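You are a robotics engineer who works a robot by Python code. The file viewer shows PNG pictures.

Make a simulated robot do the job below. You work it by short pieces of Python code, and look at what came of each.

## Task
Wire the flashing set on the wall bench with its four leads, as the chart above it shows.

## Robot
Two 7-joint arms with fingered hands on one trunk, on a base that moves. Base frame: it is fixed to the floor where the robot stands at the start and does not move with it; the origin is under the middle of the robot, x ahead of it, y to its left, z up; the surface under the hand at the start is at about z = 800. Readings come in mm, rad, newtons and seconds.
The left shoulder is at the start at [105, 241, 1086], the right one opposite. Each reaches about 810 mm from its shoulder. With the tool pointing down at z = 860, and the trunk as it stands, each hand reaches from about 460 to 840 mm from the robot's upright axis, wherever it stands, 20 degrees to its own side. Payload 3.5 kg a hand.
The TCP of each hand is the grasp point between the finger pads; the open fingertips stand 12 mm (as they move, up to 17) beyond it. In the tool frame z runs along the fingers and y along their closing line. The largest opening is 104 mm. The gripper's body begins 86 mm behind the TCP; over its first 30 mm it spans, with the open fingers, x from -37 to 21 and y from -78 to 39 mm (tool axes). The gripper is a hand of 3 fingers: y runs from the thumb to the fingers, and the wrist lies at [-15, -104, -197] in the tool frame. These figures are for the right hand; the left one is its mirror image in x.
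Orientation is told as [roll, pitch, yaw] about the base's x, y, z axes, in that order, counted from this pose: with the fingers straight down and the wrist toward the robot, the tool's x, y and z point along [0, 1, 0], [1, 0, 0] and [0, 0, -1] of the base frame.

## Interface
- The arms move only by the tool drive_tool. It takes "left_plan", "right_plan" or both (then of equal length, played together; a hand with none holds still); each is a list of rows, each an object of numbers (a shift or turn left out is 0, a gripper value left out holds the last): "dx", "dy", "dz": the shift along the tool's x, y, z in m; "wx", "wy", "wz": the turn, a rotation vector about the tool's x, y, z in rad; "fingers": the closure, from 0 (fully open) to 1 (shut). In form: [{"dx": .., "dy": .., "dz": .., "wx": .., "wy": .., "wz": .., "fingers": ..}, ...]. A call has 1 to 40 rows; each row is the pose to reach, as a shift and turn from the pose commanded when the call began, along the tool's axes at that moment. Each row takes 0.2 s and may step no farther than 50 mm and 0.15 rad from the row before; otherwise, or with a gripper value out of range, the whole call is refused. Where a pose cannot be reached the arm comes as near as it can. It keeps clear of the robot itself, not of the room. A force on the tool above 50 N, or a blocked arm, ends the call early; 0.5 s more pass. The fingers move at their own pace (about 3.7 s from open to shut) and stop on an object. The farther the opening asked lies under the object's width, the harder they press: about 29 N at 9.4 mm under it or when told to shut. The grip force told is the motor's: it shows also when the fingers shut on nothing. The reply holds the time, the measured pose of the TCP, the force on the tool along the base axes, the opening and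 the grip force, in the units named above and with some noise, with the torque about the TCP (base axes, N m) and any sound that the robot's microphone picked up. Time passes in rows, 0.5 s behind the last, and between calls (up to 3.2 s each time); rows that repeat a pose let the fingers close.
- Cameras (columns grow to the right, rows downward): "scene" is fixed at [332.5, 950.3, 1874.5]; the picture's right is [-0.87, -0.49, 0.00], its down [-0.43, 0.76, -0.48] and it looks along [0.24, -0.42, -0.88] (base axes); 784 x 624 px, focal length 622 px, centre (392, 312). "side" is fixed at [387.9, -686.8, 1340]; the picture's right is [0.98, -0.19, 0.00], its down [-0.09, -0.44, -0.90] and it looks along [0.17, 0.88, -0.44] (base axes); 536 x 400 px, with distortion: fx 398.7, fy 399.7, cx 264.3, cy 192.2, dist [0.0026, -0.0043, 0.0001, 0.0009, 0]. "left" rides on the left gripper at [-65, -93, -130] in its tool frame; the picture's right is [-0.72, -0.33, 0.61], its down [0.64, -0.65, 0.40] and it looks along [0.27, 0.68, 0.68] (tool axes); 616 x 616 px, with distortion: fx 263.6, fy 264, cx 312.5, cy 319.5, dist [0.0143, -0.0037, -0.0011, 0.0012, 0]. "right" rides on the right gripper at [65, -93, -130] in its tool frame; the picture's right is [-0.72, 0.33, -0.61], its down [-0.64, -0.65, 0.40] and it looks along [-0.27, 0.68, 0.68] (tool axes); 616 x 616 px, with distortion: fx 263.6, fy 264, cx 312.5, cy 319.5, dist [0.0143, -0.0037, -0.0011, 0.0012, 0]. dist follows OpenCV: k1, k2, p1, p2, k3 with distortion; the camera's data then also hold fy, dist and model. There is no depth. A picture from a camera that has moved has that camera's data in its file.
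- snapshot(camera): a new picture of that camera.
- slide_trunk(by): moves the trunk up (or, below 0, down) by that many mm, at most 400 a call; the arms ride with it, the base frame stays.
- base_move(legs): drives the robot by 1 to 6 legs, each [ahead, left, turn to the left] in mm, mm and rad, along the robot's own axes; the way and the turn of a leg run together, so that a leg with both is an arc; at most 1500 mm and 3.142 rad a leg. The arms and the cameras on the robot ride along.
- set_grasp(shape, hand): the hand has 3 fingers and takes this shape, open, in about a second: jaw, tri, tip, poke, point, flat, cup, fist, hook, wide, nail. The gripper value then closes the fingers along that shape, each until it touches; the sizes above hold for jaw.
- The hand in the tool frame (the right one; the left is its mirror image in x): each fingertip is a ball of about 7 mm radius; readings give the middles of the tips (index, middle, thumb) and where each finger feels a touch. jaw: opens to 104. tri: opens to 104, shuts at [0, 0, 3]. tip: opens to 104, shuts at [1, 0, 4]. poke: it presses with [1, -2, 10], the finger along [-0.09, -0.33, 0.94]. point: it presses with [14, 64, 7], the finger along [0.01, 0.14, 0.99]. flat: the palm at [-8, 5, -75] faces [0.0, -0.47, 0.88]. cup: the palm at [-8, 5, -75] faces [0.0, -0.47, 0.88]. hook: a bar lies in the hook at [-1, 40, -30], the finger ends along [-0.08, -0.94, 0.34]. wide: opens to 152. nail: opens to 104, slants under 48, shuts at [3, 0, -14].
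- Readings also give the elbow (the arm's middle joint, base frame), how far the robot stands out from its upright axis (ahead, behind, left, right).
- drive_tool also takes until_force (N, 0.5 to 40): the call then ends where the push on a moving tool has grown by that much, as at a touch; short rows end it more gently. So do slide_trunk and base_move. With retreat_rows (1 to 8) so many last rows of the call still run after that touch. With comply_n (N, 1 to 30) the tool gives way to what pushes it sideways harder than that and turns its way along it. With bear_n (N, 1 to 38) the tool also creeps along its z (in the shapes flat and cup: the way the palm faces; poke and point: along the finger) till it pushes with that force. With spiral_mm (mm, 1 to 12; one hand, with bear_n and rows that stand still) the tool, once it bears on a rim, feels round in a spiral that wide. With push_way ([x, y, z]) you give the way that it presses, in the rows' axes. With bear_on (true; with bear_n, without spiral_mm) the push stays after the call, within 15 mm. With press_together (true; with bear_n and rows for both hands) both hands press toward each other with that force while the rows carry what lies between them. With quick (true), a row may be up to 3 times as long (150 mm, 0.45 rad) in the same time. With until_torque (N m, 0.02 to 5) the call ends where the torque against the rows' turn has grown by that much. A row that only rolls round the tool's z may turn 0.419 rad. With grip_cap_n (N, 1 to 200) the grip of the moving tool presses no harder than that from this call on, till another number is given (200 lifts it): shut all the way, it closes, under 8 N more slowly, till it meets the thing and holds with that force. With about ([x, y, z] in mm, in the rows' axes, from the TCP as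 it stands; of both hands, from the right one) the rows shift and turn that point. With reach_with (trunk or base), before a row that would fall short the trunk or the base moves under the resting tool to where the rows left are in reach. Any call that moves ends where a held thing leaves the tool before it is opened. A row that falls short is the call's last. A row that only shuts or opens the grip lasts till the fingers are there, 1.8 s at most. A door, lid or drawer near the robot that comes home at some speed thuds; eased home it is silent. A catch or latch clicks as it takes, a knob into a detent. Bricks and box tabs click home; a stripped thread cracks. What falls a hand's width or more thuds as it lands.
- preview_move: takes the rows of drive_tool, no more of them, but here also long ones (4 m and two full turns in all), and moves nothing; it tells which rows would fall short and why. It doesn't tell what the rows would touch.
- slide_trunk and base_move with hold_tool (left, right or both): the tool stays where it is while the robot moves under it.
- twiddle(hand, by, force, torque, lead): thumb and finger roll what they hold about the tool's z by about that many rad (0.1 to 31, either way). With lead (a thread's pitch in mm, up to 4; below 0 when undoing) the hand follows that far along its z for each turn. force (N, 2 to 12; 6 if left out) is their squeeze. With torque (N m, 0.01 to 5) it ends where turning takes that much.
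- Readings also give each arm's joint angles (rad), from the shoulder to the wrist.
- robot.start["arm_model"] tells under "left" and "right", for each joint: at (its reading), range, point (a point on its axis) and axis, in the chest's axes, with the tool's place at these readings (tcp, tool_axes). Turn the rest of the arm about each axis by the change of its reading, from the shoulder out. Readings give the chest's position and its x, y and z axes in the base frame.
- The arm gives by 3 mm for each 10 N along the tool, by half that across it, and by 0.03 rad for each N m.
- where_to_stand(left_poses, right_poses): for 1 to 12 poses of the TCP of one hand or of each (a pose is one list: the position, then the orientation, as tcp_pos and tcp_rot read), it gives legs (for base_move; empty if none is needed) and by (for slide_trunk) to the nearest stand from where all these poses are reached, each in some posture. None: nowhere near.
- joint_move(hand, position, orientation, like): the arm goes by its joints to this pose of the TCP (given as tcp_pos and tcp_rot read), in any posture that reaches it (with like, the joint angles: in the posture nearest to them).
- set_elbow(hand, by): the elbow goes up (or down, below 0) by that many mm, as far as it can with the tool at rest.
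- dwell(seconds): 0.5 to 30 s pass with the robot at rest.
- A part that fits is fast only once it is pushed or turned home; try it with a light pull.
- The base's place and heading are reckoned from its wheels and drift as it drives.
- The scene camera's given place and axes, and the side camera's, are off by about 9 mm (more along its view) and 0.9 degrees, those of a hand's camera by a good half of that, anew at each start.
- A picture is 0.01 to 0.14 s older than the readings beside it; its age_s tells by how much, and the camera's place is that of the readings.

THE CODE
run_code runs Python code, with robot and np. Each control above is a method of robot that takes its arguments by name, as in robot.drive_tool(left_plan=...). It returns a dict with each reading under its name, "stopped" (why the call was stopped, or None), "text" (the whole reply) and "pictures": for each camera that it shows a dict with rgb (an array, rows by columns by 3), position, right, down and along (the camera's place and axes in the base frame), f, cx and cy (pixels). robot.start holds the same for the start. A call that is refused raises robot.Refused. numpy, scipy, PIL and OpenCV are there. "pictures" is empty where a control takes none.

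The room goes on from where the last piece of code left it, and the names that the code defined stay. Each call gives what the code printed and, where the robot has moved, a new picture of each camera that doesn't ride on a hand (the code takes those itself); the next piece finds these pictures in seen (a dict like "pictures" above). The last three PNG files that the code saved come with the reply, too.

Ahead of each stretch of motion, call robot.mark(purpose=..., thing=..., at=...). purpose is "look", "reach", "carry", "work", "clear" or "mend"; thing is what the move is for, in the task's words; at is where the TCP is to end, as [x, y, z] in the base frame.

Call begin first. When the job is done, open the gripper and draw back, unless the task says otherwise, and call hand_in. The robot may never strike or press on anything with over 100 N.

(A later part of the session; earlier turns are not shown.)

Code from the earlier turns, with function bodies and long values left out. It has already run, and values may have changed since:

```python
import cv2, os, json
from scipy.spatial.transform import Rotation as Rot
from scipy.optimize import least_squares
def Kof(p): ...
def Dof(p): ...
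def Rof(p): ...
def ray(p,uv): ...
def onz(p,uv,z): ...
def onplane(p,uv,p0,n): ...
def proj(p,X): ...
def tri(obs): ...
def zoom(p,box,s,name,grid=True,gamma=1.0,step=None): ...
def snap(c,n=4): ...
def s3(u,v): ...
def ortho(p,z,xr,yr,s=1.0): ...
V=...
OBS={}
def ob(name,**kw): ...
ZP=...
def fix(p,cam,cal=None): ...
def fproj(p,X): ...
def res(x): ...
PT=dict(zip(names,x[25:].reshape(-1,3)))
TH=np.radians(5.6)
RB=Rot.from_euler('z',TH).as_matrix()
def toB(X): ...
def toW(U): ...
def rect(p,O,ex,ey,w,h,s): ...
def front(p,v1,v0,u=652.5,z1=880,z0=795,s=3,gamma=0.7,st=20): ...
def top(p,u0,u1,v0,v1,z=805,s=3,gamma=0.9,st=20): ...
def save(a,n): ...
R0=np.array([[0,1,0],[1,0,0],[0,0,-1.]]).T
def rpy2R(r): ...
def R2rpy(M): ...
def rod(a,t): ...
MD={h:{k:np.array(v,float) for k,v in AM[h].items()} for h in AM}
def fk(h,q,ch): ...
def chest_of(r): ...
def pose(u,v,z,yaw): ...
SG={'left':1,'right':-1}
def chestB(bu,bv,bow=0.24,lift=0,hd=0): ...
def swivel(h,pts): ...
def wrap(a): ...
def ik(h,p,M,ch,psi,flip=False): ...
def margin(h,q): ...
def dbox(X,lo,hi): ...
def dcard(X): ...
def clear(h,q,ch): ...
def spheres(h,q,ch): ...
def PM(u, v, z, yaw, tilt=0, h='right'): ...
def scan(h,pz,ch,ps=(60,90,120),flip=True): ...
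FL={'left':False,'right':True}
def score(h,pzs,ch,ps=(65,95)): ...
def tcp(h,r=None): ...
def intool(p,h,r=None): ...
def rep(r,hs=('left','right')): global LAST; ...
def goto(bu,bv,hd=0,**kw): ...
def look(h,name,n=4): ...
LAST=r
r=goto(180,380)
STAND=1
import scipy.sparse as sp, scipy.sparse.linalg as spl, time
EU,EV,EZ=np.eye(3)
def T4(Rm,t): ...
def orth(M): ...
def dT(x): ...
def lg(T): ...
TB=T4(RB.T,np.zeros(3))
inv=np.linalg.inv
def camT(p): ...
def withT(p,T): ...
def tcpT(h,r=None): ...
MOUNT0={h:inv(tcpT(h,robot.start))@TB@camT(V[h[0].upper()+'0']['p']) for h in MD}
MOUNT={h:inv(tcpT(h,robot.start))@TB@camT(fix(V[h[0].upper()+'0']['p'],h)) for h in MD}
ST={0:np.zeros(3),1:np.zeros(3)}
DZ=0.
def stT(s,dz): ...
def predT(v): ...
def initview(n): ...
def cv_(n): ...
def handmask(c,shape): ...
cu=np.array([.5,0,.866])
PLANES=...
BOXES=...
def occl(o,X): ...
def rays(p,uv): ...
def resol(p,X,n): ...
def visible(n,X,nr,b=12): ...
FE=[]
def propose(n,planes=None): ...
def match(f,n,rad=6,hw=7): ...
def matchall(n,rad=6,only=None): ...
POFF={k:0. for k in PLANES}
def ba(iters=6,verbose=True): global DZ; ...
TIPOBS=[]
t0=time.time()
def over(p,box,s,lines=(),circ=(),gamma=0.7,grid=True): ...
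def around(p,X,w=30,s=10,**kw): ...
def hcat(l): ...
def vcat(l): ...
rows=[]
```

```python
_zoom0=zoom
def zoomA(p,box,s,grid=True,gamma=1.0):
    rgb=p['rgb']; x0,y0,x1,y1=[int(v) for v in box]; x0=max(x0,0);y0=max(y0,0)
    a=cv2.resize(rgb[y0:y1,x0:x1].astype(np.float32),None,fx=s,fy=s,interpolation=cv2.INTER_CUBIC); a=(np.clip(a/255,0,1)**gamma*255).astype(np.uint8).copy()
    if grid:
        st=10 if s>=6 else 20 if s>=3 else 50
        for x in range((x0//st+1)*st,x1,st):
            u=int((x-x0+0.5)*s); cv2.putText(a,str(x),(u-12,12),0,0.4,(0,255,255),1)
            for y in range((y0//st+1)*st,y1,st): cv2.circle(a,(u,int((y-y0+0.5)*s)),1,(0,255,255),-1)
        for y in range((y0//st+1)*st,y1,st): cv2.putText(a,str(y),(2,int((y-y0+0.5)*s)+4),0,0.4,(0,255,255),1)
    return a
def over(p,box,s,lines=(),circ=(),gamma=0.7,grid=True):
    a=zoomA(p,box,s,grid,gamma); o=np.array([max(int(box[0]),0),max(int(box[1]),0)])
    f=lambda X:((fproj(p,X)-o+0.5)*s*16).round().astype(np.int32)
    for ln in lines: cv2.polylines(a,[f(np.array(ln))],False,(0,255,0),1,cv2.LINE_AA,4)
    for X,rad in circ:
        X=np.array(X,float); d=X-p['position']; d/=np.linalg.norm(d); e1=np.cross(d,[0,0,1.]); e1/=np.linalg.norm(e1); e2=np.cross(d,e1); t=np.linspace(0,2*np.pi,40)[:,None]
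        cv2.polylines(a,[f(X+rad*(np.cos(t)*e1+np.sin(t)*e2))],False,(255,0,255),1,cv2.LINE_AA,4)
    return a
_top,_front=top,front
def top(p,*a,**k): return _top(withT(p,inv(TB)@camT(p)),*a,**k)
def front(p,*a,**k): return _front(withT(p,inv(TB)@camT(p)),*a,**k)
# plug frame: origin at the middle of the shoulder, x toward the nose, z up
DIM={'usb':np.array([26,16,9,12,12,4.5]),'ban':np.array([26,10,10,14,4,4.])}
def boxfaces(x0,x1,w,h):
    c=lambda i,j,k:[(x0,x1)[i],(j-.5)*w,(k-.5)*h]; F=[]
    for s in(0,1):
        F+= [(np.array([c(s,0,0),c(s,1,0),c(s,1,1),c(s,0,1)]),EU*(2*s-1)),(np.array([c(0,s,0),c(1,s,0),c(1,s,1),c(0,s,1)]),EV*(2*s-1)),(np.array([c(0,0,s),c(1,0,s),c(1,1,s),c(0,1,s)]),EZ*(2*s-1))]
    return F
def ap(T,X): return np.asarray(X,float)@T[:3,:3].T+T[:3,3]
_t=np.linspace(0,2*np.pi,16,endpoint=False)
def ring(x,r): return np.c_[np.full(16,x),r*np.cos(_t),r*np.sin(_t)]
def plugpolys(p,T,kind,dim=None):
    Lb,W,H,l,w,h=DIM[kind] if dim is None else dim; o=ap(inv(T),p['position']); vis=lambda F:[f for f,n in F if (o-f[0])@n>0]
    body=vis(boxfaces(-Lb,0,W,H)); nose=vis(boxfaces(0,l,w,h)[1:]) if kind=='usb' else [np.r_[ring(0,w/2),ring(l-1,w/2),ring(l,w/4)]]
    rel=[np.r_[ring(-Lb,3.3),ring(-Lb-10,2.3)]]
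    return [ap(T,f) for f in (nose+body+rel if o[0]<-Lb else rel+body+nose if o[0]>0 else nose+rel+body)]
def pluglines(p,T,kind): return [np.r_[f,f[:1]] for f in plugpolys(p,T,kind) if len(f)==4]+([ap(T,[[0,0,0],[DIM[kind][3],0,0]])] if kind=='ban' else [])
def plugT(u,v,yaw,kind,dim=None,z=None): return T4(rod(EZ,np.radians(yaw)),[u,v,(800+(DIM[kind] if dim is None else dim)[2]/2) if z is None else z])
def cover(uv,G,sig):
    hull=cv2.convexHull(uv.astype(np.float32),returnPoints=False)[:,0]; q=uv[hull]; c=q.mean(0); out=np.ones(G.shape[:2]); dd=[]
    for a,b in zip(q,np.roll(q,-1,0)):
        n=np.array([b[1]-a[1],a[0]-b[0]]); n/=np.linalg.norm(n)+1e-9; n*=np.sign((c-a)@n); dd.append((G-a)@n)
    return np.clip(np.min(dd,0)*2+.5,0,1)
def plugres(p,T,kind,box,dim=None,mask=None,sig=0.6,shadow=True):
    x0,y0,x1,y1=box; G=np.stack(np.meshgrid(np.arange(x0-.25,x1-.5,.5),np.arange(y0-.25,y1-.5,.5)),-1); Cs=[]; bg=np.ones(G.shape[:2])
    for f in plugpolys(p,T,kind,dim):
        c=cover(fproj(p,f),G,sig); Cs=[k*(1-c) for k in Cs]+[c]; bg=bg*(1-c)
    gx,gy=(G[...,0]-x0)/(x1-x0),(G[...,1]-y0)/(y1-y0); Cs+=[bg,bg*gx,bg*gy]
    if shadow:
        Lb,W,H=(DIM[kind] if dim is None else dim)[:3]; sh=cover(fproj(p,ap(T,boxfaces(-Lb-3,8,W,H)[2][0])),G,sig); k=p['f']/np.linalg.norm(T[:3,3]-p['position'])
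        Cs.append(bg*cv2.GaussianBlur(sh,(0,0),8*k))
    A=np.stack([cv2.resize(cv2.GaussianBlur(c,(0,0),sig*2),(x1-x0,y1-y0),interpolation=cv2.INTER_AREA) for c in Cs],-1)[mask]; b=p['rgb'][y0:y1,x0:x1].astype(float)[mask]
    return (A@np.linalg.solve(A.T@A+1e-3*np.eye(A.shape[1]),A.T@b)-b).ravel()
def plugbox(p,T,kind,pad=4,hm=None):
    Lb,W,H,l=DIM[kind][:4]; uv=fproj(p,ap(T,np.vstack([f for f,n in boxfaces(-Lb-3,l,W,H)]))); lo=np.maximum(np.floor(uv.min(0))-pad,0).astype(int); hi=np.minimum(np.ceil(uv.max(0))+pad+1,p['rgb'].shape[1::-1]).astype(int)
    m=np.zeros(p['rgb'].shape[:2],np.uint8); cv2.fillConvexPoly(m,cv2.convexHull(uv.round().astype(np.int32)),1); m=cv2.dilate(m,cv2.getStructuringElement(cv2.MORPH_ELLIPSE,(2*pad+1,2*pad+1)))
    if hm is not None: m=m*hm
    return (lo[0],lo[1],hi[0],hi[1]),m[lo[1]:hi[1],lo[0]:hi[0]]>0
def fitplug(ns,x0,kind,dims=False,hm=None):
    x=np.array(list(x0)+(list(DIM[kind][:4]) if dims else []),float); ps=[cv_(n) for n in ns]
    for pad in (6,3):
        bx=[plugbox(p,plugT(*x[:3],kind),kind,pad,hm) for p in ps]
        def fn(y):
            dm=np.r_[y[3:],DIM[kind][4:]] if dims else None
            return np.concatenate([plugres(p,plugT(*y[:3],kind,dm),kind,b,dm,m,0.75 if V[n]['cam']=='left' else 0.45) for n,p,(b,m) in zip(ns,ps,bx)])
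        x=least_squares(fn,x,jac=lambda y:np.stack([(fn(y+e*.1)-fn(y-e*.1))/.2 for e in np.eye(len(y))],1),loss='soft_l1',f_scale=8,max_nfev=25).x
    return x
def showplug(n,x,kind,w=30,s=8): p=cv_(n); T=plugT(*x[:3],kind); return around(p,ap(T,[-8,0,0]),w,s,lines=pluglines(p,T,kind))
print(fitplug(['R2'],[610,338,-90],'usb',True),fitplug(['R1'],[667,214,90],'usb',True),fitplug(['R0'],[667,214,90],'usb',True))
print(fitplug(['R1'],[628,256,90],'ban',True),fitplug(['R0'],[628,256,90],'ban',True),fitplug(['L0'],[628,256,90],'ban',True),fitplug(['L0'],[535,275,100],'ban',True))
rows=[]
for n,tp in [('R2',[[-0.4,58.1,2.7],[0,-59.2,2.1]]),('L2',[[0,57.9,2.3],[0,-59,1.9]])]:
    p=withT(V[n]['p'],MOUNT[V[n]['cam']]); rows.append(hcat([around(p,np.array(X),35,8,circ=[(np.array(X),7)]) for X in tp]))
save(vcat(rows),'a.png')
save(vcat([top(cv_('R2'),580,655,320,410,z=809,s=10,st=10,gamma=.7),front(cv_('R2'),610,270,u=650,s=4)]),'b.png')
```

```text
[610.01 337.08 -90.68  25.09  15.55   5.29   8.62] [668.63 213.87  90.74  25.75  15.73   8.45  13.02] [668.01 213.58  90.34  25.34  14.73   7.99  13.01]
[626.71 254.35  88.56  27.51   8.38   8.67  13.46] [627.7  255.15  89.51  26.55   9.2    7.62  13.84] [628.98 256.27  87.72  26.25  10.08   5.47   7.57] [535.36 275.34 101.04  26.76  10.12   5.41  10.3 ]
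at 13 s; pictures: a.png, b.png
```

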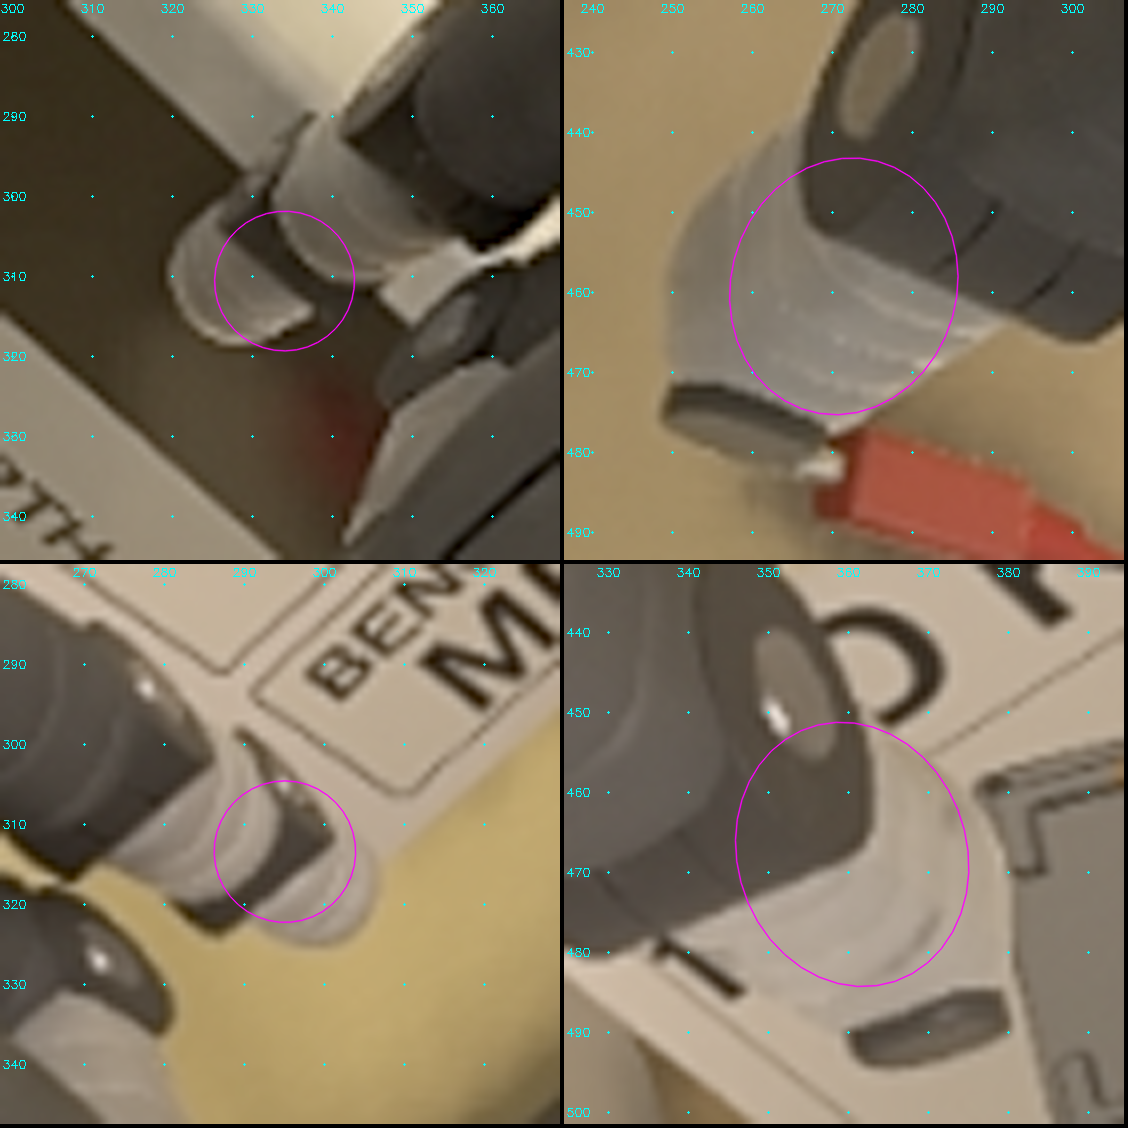

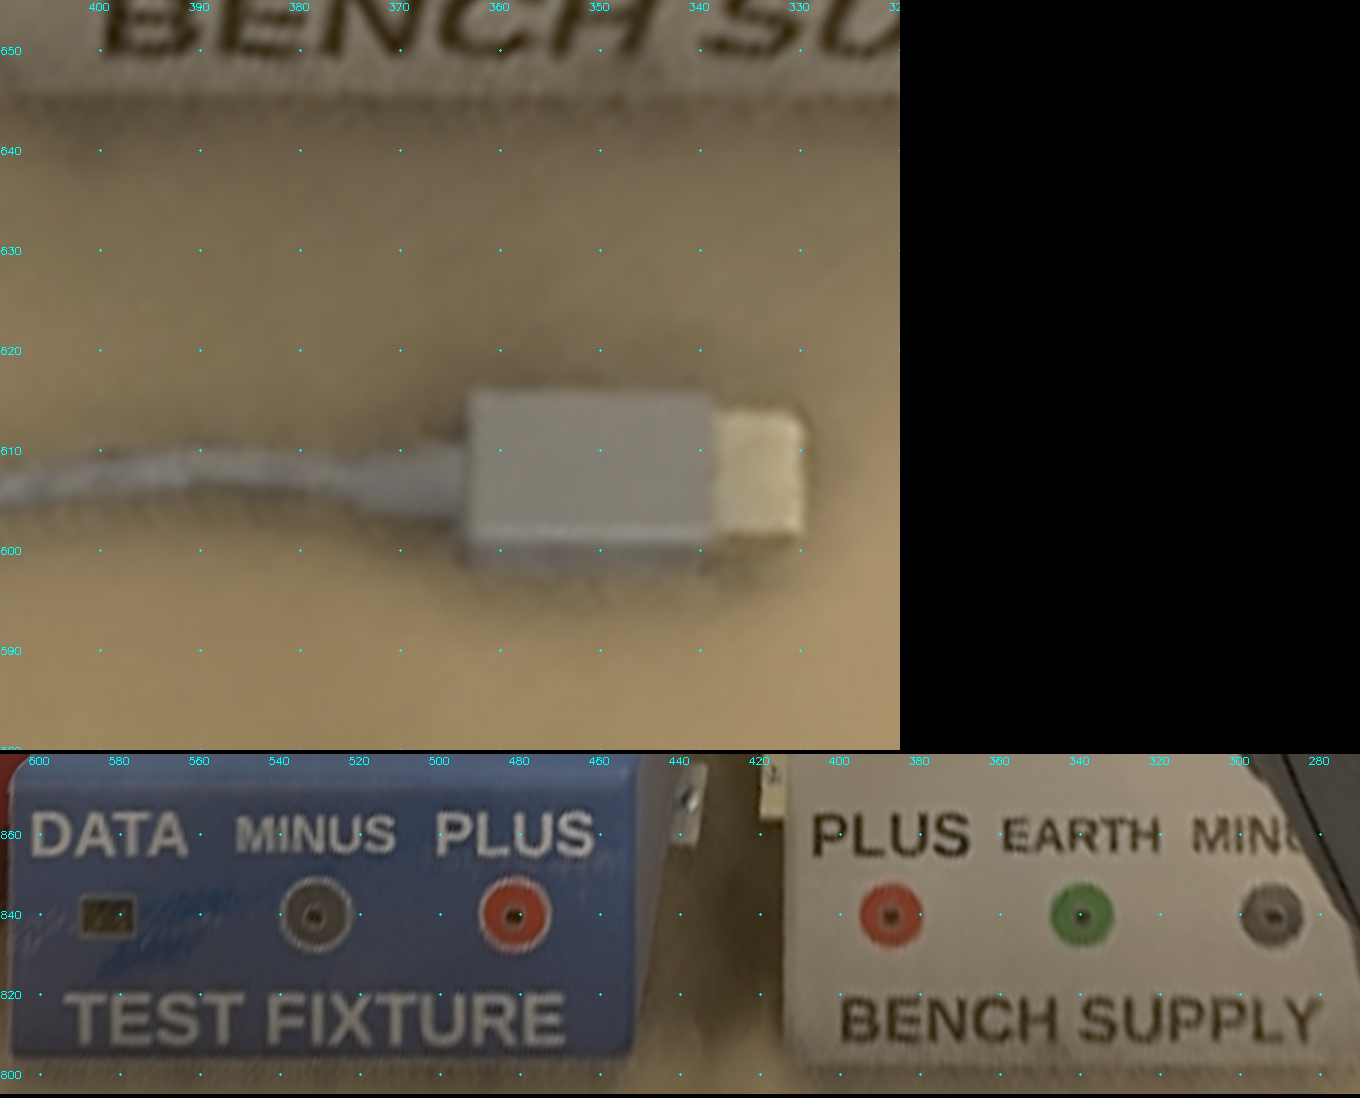

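```python
from scipy.interpolate import PchipInterpolator
DIM['usb']=np.array([25.5,15.5,8,12,12,4.5]); DIM['ban']=np.array([27,9,9,14,4,4.])
def m2r(T): return inv(TB)@inv(stT(ST[STAND],DZ))@T
def mk(purpose,thing,U): robot.mark(purpose=purpose,thing=thing,at=[round(float(x),1) for x in m2r(T4(np.eye(3),U[:3]))[:3,3]])
def HT(h,u,v,z,yaw,tilt=0,roll=0): return T4(rod(EZ,np.radians(yaw))@R0@rod(EU,np.radians(roll))@rod(EV,SG[h]*np.radians(tilt)),[u,v,z])
CUR={}
def cur(h):
    if h in CUR and CUR[h][0] is LAST: return CUR[h][1]
    return stT(ST[STAND],DZ)@tcpT(h)
def see(h,name=None,n=4,verbose=False,rad=5):
    name=name or h[0].upper()+str(len(V)); look(h,name,n); initview(name)
    k=matchall(name,rad); ba(3,False); k=matchall(name,3); kp=propose(name)
    for o in V:
        if o!=name: matchall(o,3,only=name)
    ba(4,verbose); CUR[h]=(LAST,V[name]['T']@inv(MOUNT[h])); T=CUR[h][1]
    print(name,'matched',k,'new',kp,'kin',V[name]['kin'].round(1),'tcp',T[:3,3],np.degrees(R2rpy(T[:3,:3])).round(1)); return name
def path(T0,Ts,n=None,vmax=36,wmax=.125,at=None):
    Ts=[T0]+list(Ts); Y=np.array([np.r_[T[:3,3],R2rpy(T[:3,:3])] for T in Ts]); Y[:,3:]=np.unwrap(Y[:,3:],axis=0)
    c=lambda Y:np.maximum(np.linalg.norm(np.diff(Y[:,:3],axis=0),axis=1)/vmax,np.linalg.norm(np.diff(Y[:,3:],axis=0),axis=1)/wmax)
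    s=np.r_[0,np.cumsum((c(Y)+.05)**.75)] if at is None else np.r_[0,at]; f=PchipInterpolator(s/s[-1],Y)
    def samp(n):
        t=np.linspace(0,1,n+1); return f(0.4*t+0.6*t*t*(3-2*t))
    if n is None:
        n=2
        while c(samp(n)).max()>1: n+=1
    return [T4(rpy2R(y[3:]),y[:3]) for y in samp(n)[1:]]
def rows(T0,Ts,fing=None):
    out=[]
    for i,T in enumerate(Ts):
        x=lg(inv(T0)@T)/1000; d=dict(zip(['dx','dy','dz','wx','wy','wz'],map(float,x)))
        if fing is not None: d['fingers']=float(fing[i] if np.ndim(fing) else fing)
        out.append(d)
    return out
def mapchest():
    t,Rm=chest_of(LAST); T=inv(TB)@stT(ST[STAND],DZ)@TB@T4(orth(Rm),t); return T[:3,3],T[:3,:3]
def check(h,Ts,dps=(0,),ch=None,sw=None):
    ch=ch or mapchest(); sw=swivel(h,fk(h,LAST[h+'_joint angles'],ch)[2]) if sw is None else np.radians(sw)
    for dp in dps:
        w={};mm=9
        for i,T in enumerate(Ts):
            T=inv(TB)@T; q=ik(h,T[:3,3],T[:3,:3],ch,sw+np.radians(dp),FL[h])
            if q is None: print('  unreachable row',i); break
            mm=min(mm,margin(h,q).min())
            for k,v in clear(h,q,ch).items():
                if v[0]<w.get(k,(50,))[0]: w[k]=v+(i,)
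        print('  check',h,'sw %.0f'%(np.degrees(sw)+dp),'margin %.2f'%mm,w,'q_end',q)
def op(mm): return float(np.clip(1-mm/104,0,1))
def move(left=None,right=None,fl=None,fr=None,n=None,dry=False,vmax=36,wmax=.125,at=None,hold=0,**kw):
    tg={h:(t if isinstance(t,list) else [t]) for h,t in (('left',left),('right',right)) if t is not None}; T0={h:cur(h) for h in tg}
    n=max([n or 0]+[len(path(T0[h],tg[h],None,vmax,wmax,at)) for h in tg]); pl={}
    for h in tg:
        Ts=path(T0[h],tg[h],n,vmax,wmax,at); Ts+=[Ts[-1]]*hold; pl[h+'_plan']=rows(T0[h],Ts,fl if h=='left' else fr)
        if dry: check(h,Ts,(-20,0,20))
    if dry: print(n,'rows',robot.preview_move(**pl)['text'].split('\n')[0]); return
    r=robot.drive_tool(**pl,**kw); rep(r,list(tg)); return r
print(HT('right',0,0,0,0,6)@np.array([0,0,-100,1]))
move(right=[HT('right',592,356,880,-0.7,4),HT('right',600,356,832,-0.7,6)],dry=True)
mk('reach','grey lead',[604,357,811])
move(right=[HT('right',590,356,885,-0.7,4),HT('right',600,356,832,-0.7,6)],fr=op(34),n=11)
n=see('right',verbose=True); save(over(cv_(n),(200,250,420,470),5,circ=[(ap(cur('right'),X),7) for X in LAST['right_fingertips']]),'a.png'); zoom(snap('side'),(210,120,300,210),10,'b.png')
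```

```text
[ 0.   10.45 99.45  1.  ]
  check right sw 84 margin 0.47 {'card': (3, 'cam', 2), 'sup': (11, 'fing', 3)} q_end [ 1.09  0.07 -2.1   1.36  0.39 -1.2   1.9 ]
  check right sw 104 margin 0.55 {'card': (3, 'cam', 2), 'sup': (11, 'fing', 3)} q_end [ 0.89  0.15 -1.8   1.36  0.2  -1.26  1.67]
  check right sw 124 margin 0.52 {'card': (3, 'cam', 2), 'sup': (11, 'fing', 3)} q_end [ 0.68  0.17 -1.49  1.36  0.   -1.28  1.43]
4 rows every row is in reach
t 16.1 stopped: None | base [181.1  385.67] 0.6 chest [ 194.93  383.31 1362.  ] bow 0.037 ["right joints allow a turn about the tool's z of: [0.873, -1.222]"]
  right [597.6  365.33 830.4 ] rpyB [-5.7 -0.1 -0.2] F [-0.9 -0.4  0. ] w 34.0 g 0.1 tips [-0.3, 23.8, 3.2] [-0.5, -25.3, 2.6]
     q [ 0.89  0.15 -1.79  1.36  0.19 -1.25  1.67] m0.56 sw 105 elb [ 439.  126. 1157.] fkerr [ 0.1 -0.   1.3] {'card': (0, 'cam'), 'sup': (14, 'fing')}
ba 175 {'S': (98, 0.09), 'D': (34, 0.21), 'L0': (86, 0.06), 'R0': (28, 0.16), 'R1': (14, 0.13), 'R2': (70, 0.05), 'L2': (62, 0.05), 'R7': (46, 0.03)} step 0.26
 ST {0: array([-0.58, -0.09, -6.24]), 1: array([-1.86, -5.22, -7.59])} DZ -0.52 {'sup': -0.1, 'fix': -0.0, 'fl': 0.0, 'pc': 0.0, 'chart': -1.4, 'card': 1.4, 'tab': 0.0, 'pcb': -2.0}
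 mount {'left': array([ -65.53,  -92.24, -130.02,   -8.33,   -5.47,   -4.19]), 'right': array([  64.08,  -98.01, -128.51,    0.37,    0.52,    9.18])}
 kin {'R1': array([-0. , -0.6, -0.3,  2.2, -1.1, -0.4]), 'R2': array([ 0.2,  0.9,  0.2, -0.9, -0.4,  0.2]), 'L2': array([-0.1, -0. ,  0.3, -0.5,  0.6, -0.7]), 'R7': array([-0.3, -0.6, -0.2,  0.3,  0.2, -0.1])}
R7 matched 26 new 23 kin [-0.3 -0.6 -0.2  0.3  0.2 -0.1] tcp [598.73 356.23 830.71] [-5.6 -0.1 -0.6]
at 16 s; pictures: scene, side, a.png, b.png
```

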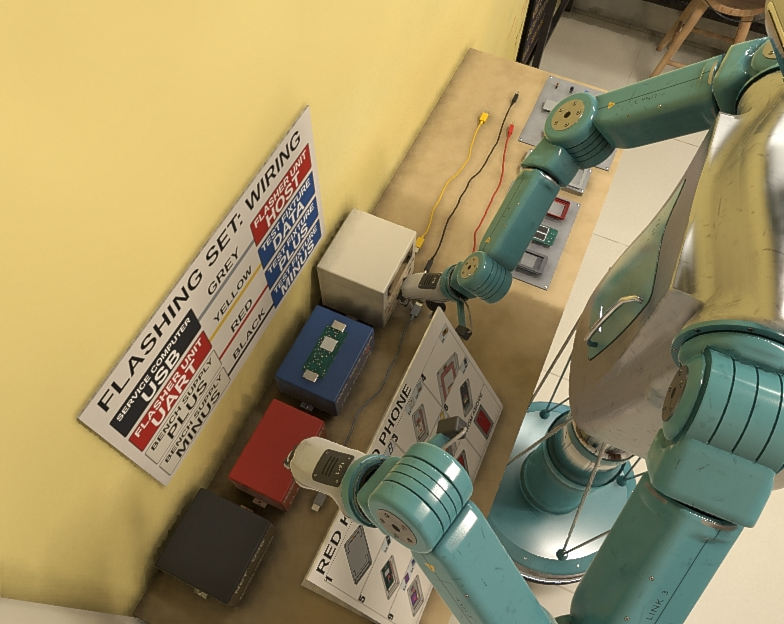

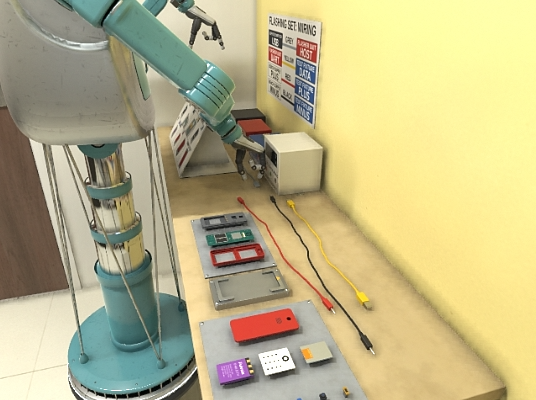

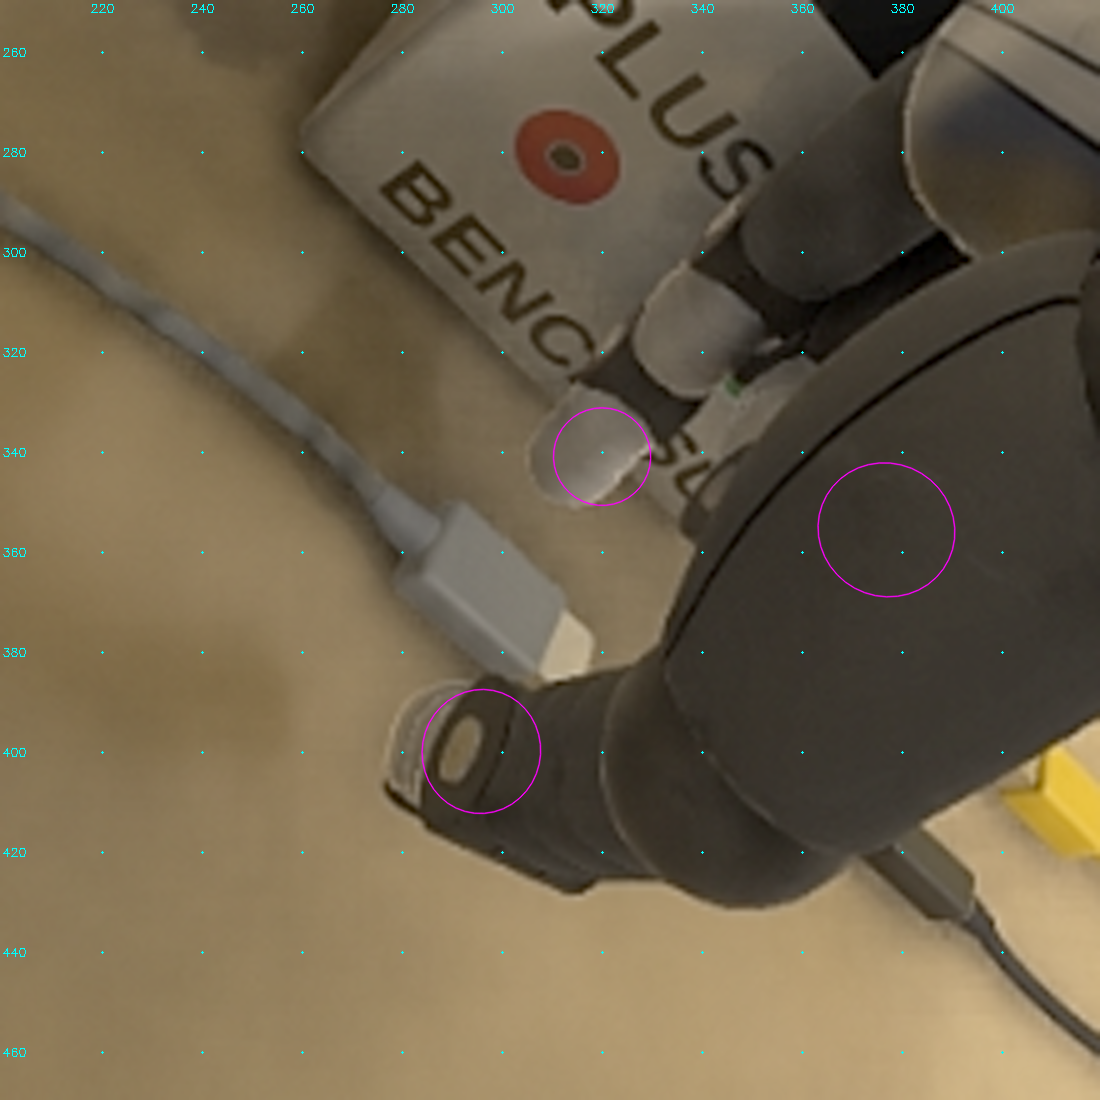

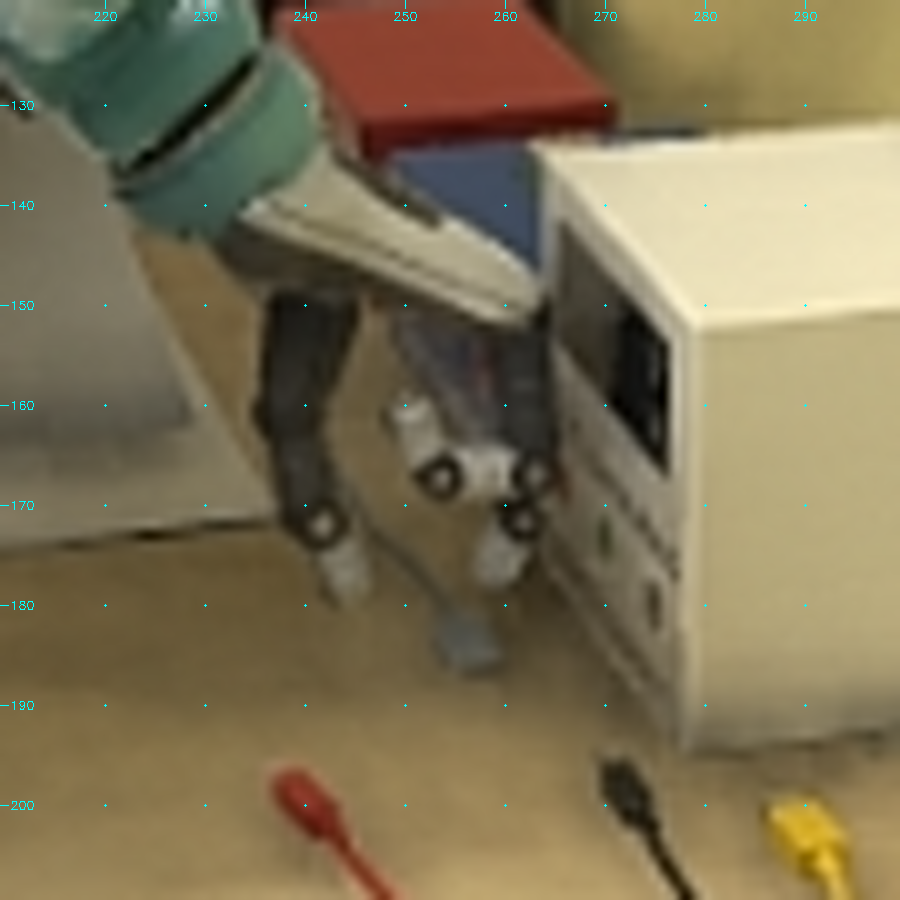

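```python
LOG=[]
def rep(r,hs=('left','right')):
    global LAST
    LAST=r; LOG.append(r); ch=mapchest(); b=r['robot x, y, heading']
    known=('time','left_','right_','trunk travel','robot x','stands out','chest')
    extra=[l for l in r['text'].split('\n') if (not l.startswith(known) or 'touch' in l or 'mean' in l) and 'joints allow' not in l]
    print('t',r['time'],'stopped:',r['stopped'],'| base',toB([b[0],b[1],0])[:2],round(np.degrees(b[2]-TH),1),'chest',toB(ch[0]).round(),extra)
    for h in hs:
        T=cur(h); q=np.array(r[h+'_joint angles']); p,Mf,pts,ax=fk(h,q,ch)
        print(' ',h,T[:3,3].round(1),'rpy',np.degrees(R2rpy(T[:3,:3])).round(1),'F',toB(r[h+'_contact_force']).round(1),'M',toB(r[h+'_ft_torque']).round(2),'w',r[h+'_width'],'g',r[h+'_gripper_force'],'tips',r[h+'_fingertips'][0],r[h+'_fingertips'][2])
        print('     q',q,'m%.2f'%margin(h,q).min(),'sw %.0f'%np.degrees(swivel(h,pts)),'elb',toB(pts[3]).round(),{k:v for k,v in clear(h,q,ch).items() if v[0]<60})
xA=fitplug(['R7'],[610,337,-90],'usb'); print(xA,fitplug(['R2'],[610,337,-90],'usb'),fitplug(['R2','R7'],[610,337,-90],'usb',True))
save(hcat([showplug('R7',xA,'usb'),showplug('R2',xA,'usb')]),'b.png')
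r=move(right=[HT('right',604,355.5,820,-0.7,6),HT('right',604.5,355.5,808,-0.7,6)],n=10,until_force=2.5)
n=see('right'); save(over(cv_(n),(240,300,380,440),7,circ=[(ap(cur('right'),X),7) for X in LAST['right_fingertips']],lines=pluglines(cv_(n),plugT(*xA,'usb'),'usb')),'a.png')
```

```text
[608.66 341.09 -78.62] [608.02 337.66 -90.17] [608.94 337.72 -89.45  24.35  15.55   6.13   8.37]
t 18.6 stopped: stopped in row 10 (right hand): the force on the tool changed by as much as was asked; the commanded pose now lies on the row's line, as far along as the tool got | base [181.1  385.67] 0.6 chest [ 196.  377. 1361.] ['right_touch: [[3.2, 25.9, 11.4], -, -]', "stopped in row 10 (right hand): the force on the tool changed by as much as was asked; the commanded pose now lies on the row's line, as far along as the tool got"]
  right [605.1 355.2 812.5] rpy [-6.3  0.2 -0.6] F [-0.5  0.6 -1.2] M [ 0.01 -0.02 -0.01] w 34.0 g 0.0 tips [-0.3, 23.8, 3.2] [-0.5, -25.3, 2.6]
     q [ 0.86  0.12 -1.79  1.25  0.18 -1.19  1.65] m0.52 sw 105 elb [ 433.  129. 1150.] {'card': (18, 'cam'), 'sup': (6, 'fing')}
R8 matched 29 new 8 kin [-0.2 -0.2 -0.2  0.2  0.4  0.2] tcp [605.19 355.84 812.22] [-6.3  0.1 -0.6]
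at 19 s; pictures: scene, side, b.png, a.png
```

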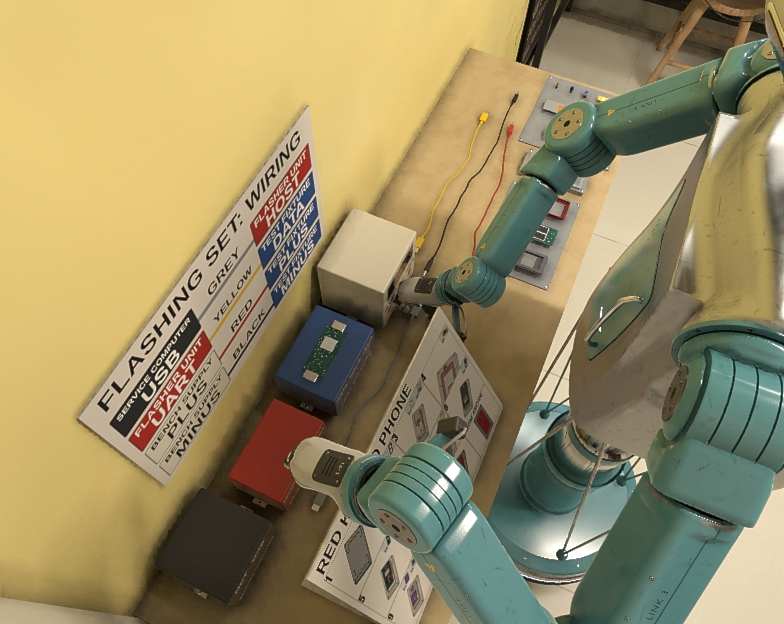

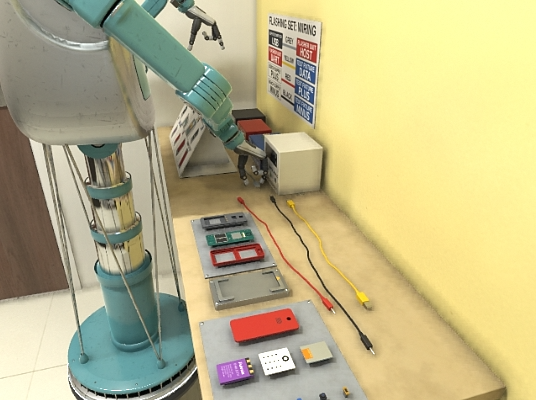

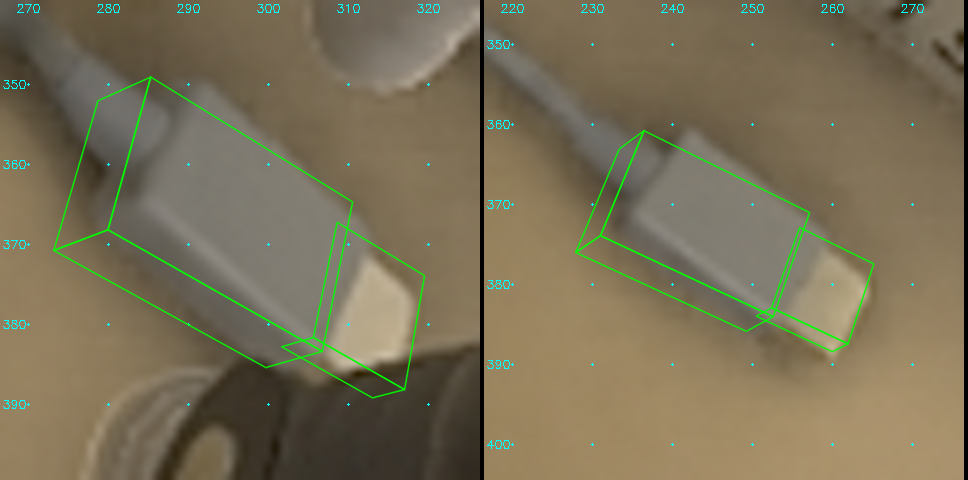

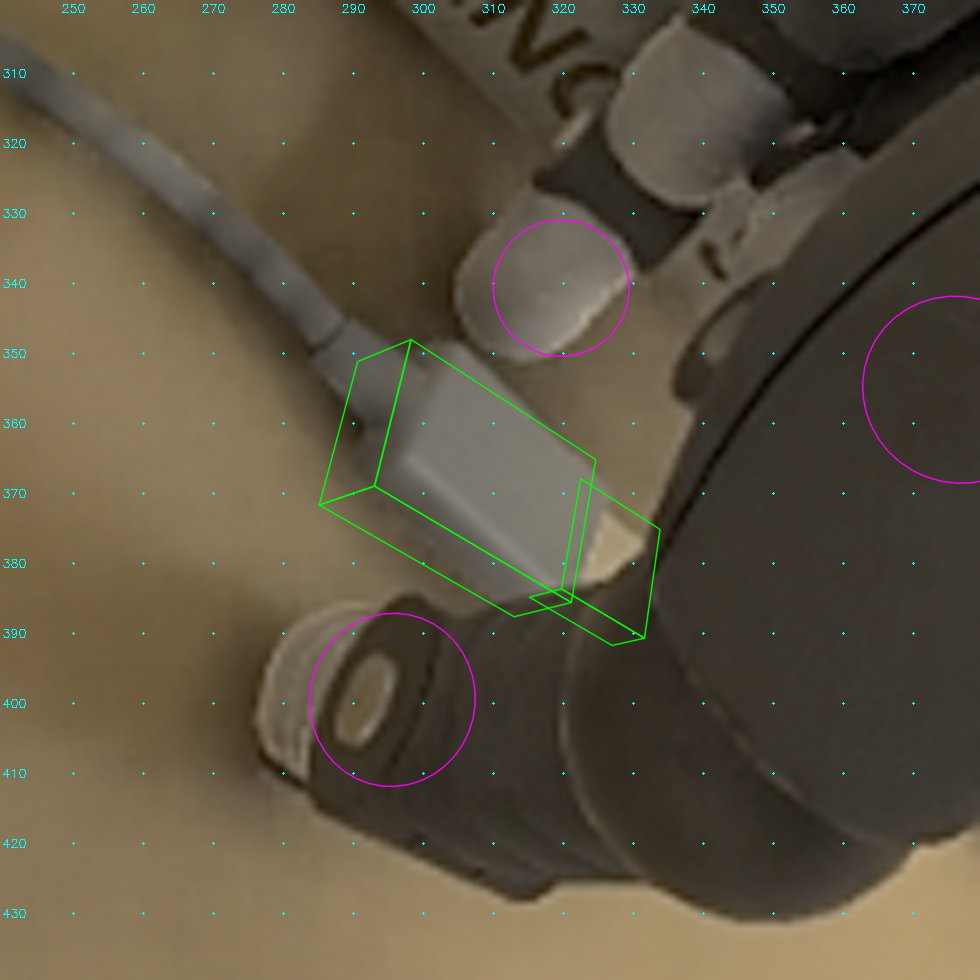

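```python
p=cv_('R8'); print(onz(p,(314,341.3),807),[onz(p,uv,808) for uv in [(304.5,348.3),(297,365),(319,383)]])
r=robot.drive_tool(right_plan=[dict(fingers=1.0)]*8,grip_cap_n=20,bear_n=2.5); rep(r,['right'])
n=see('right'); save(over(cv_(n),(255,310,365,420),9,circ=[(ap(cur('right'),X),7) for X in LAST['right_fingertips']]),'a.png'); zoom(snap('side'),(230,150,290,200),16,'b.png')
```

```text
[626.49 357.81 807.  ] [array([614.76, 363.11, 808.  ]), array([600.33, 363.04, 808.  ]), array([601.46, 341.86, 808.  ])]
t 21.5 stopped: None | base [181.1  385.67] 0.6 chest [ 196.  377. 1361.] ['left_mean force: [-0.32, -0.08, 0.02]', 'right_mean force: [1.15, 0.51, 4.27]', 'right_touch: [[1.8, 0.1, 3.9], -, [-2.1, -11.9, 8.6]]']
  right [605.2 355.2 815.8] rpy [-6.3  0.1 -0.6] F [1.7 0.3 2.9] M [ 0.    0.02 -0.04] w 7.3 g 20.0 tips [3.1, 4.1, 2.5] [-0.8, -10.7, 2.4]
     q [ 0.86  0.12 -1.79  1.26  0.18 -1.2   1.65] m0.52 sw 105 elb [ 435.  127. 1151.] {'card': (16, 'cam'), 'sup': (6, 'fing')}
R9 matched 43 new 1 kin [-0.1 -0.5 -0.2 -0.5  0.2  0.2] tcp [605.52 355.78 815.75] [-6.3  0.2 -0.6]
at 22 s; pictures: scene, side, a.png, b.png
```

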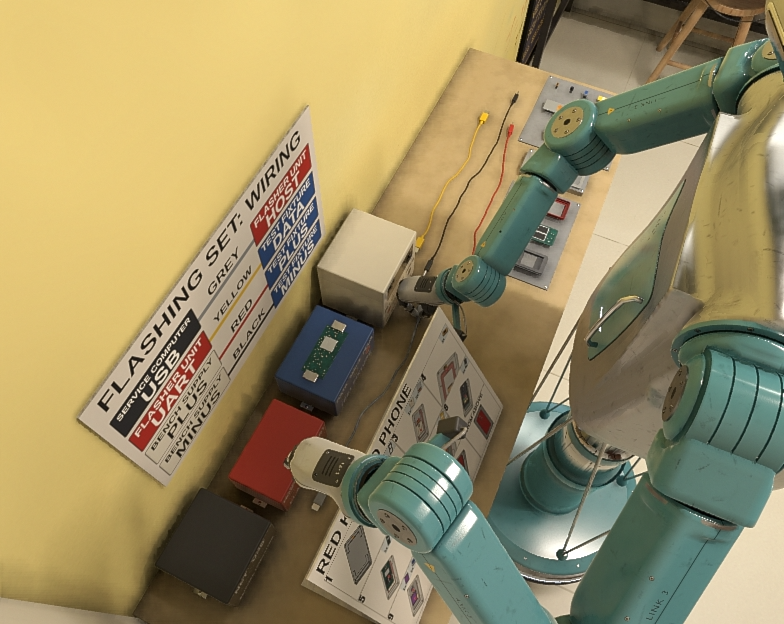

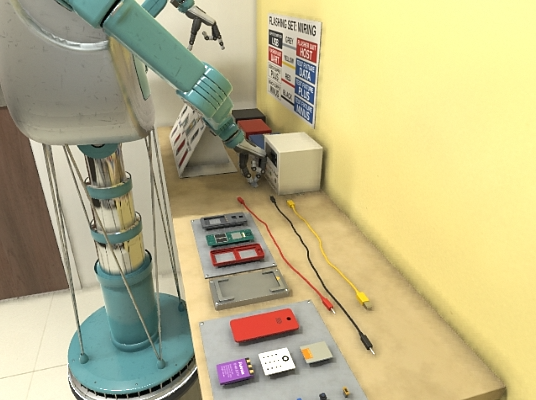

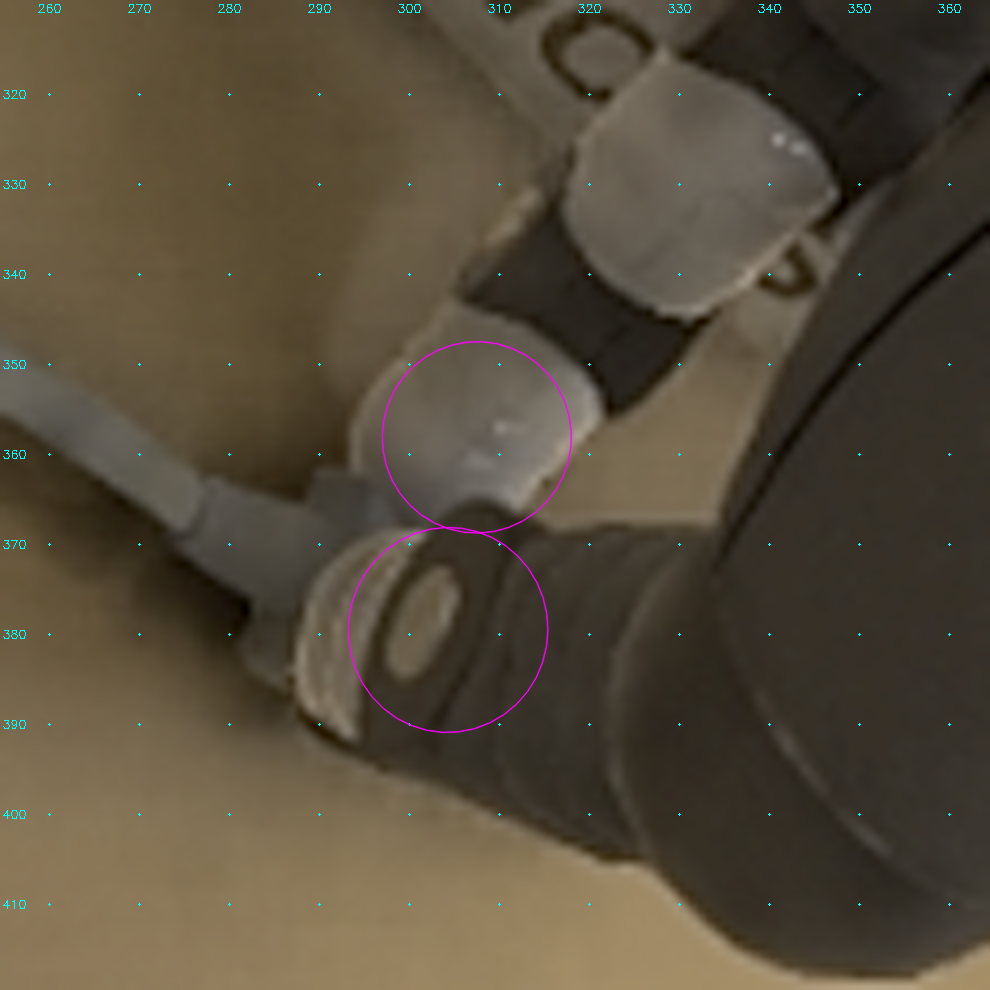

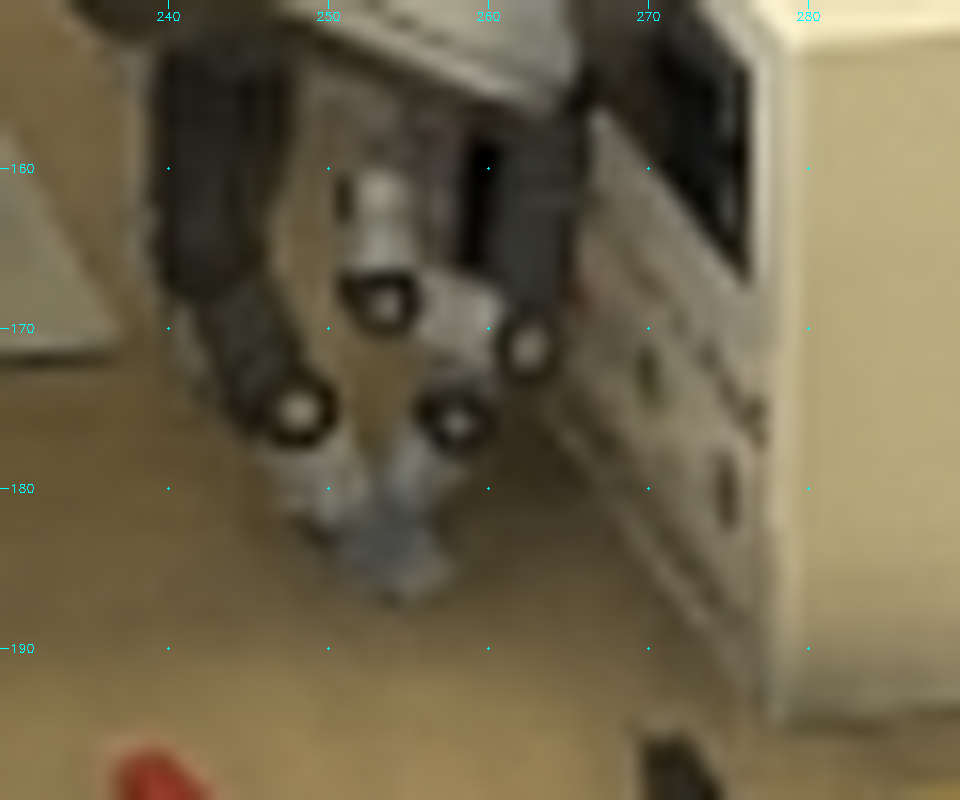

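```python
mk('mend','grey lead',[574,345,838])
move(right=[HT('right',602,355,826,-0.7,6),HT('right',574,345,838,-0.7,6)],fr=op(50),n=6)
r=robot.set_grasp(shape='nail',hand='right'); rep(r,['right']); print(r['right_fingertips'])
n=see('right'); save(hcat([over(cv_(n),(200,280,380,480),4),top(cv_(n),575,635,320,400,z=807.5,s=10,st=10,gamma=.7)]),'a.png'); zoom(snap('side'),(215,130,290,200),12,'b.png')
```

```text
t 23.1 stopped: None | base [181.1  385.67] 0.6 chest [ 196.  377. 1361.] []
  right [573.5 344.8 837.7] rpy [-6.1 -0.2 -1.1] F [ 0.3 -0.3  0.3] M [-0.01 -0.01 -0.02] w 48.4 g 0.1 tips [0.1, 31.8, 4.1] [-0.7, -33.1, 2.7]
     q [ 0.85  0.22 -1.78  1.5   0.14 -1.35  1.69] m0.62 sw 107 elb [ 431.   99. 1150.] {'card': (12, 'cam'), 'sup': (38, 'fing')}
t 24.0 stopped: None | base [181.1  385.67] 0.6 chest [ 196.  377. 1361.] []
  right [573.5 344.9 837.4] rpy [-6.1 -0.1 -1.1] F [-0.2 -0.3  0.2] M [0.   0.05 0.01] w 96.6 g 0.0 tips [-0.1, 58.3, 1.7] [0.5, -59.2, 2.0]
     q [ 0.85  0.21 -1.78  1.5   0.14 -1.35  1.69] m0.62 sw 107 elb [ 432.   99. 1150.] {'card': (12, 'cam'), 'sup': (38, 'fing')}
[[-0.1, 58.3, 1.7], [-9.8, -3.9, -47.6], [0.5, -59.2, 2.0]]
R10 matched 60 new 6 kin [ 0.1 -0.1 -0.2  0.8  0.1  0.3] tcp [573.5  345.17 837.82] [-6.1 -0.2 -1.1]
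at 25 s; pictures: scene, side, a.png, b.png
```

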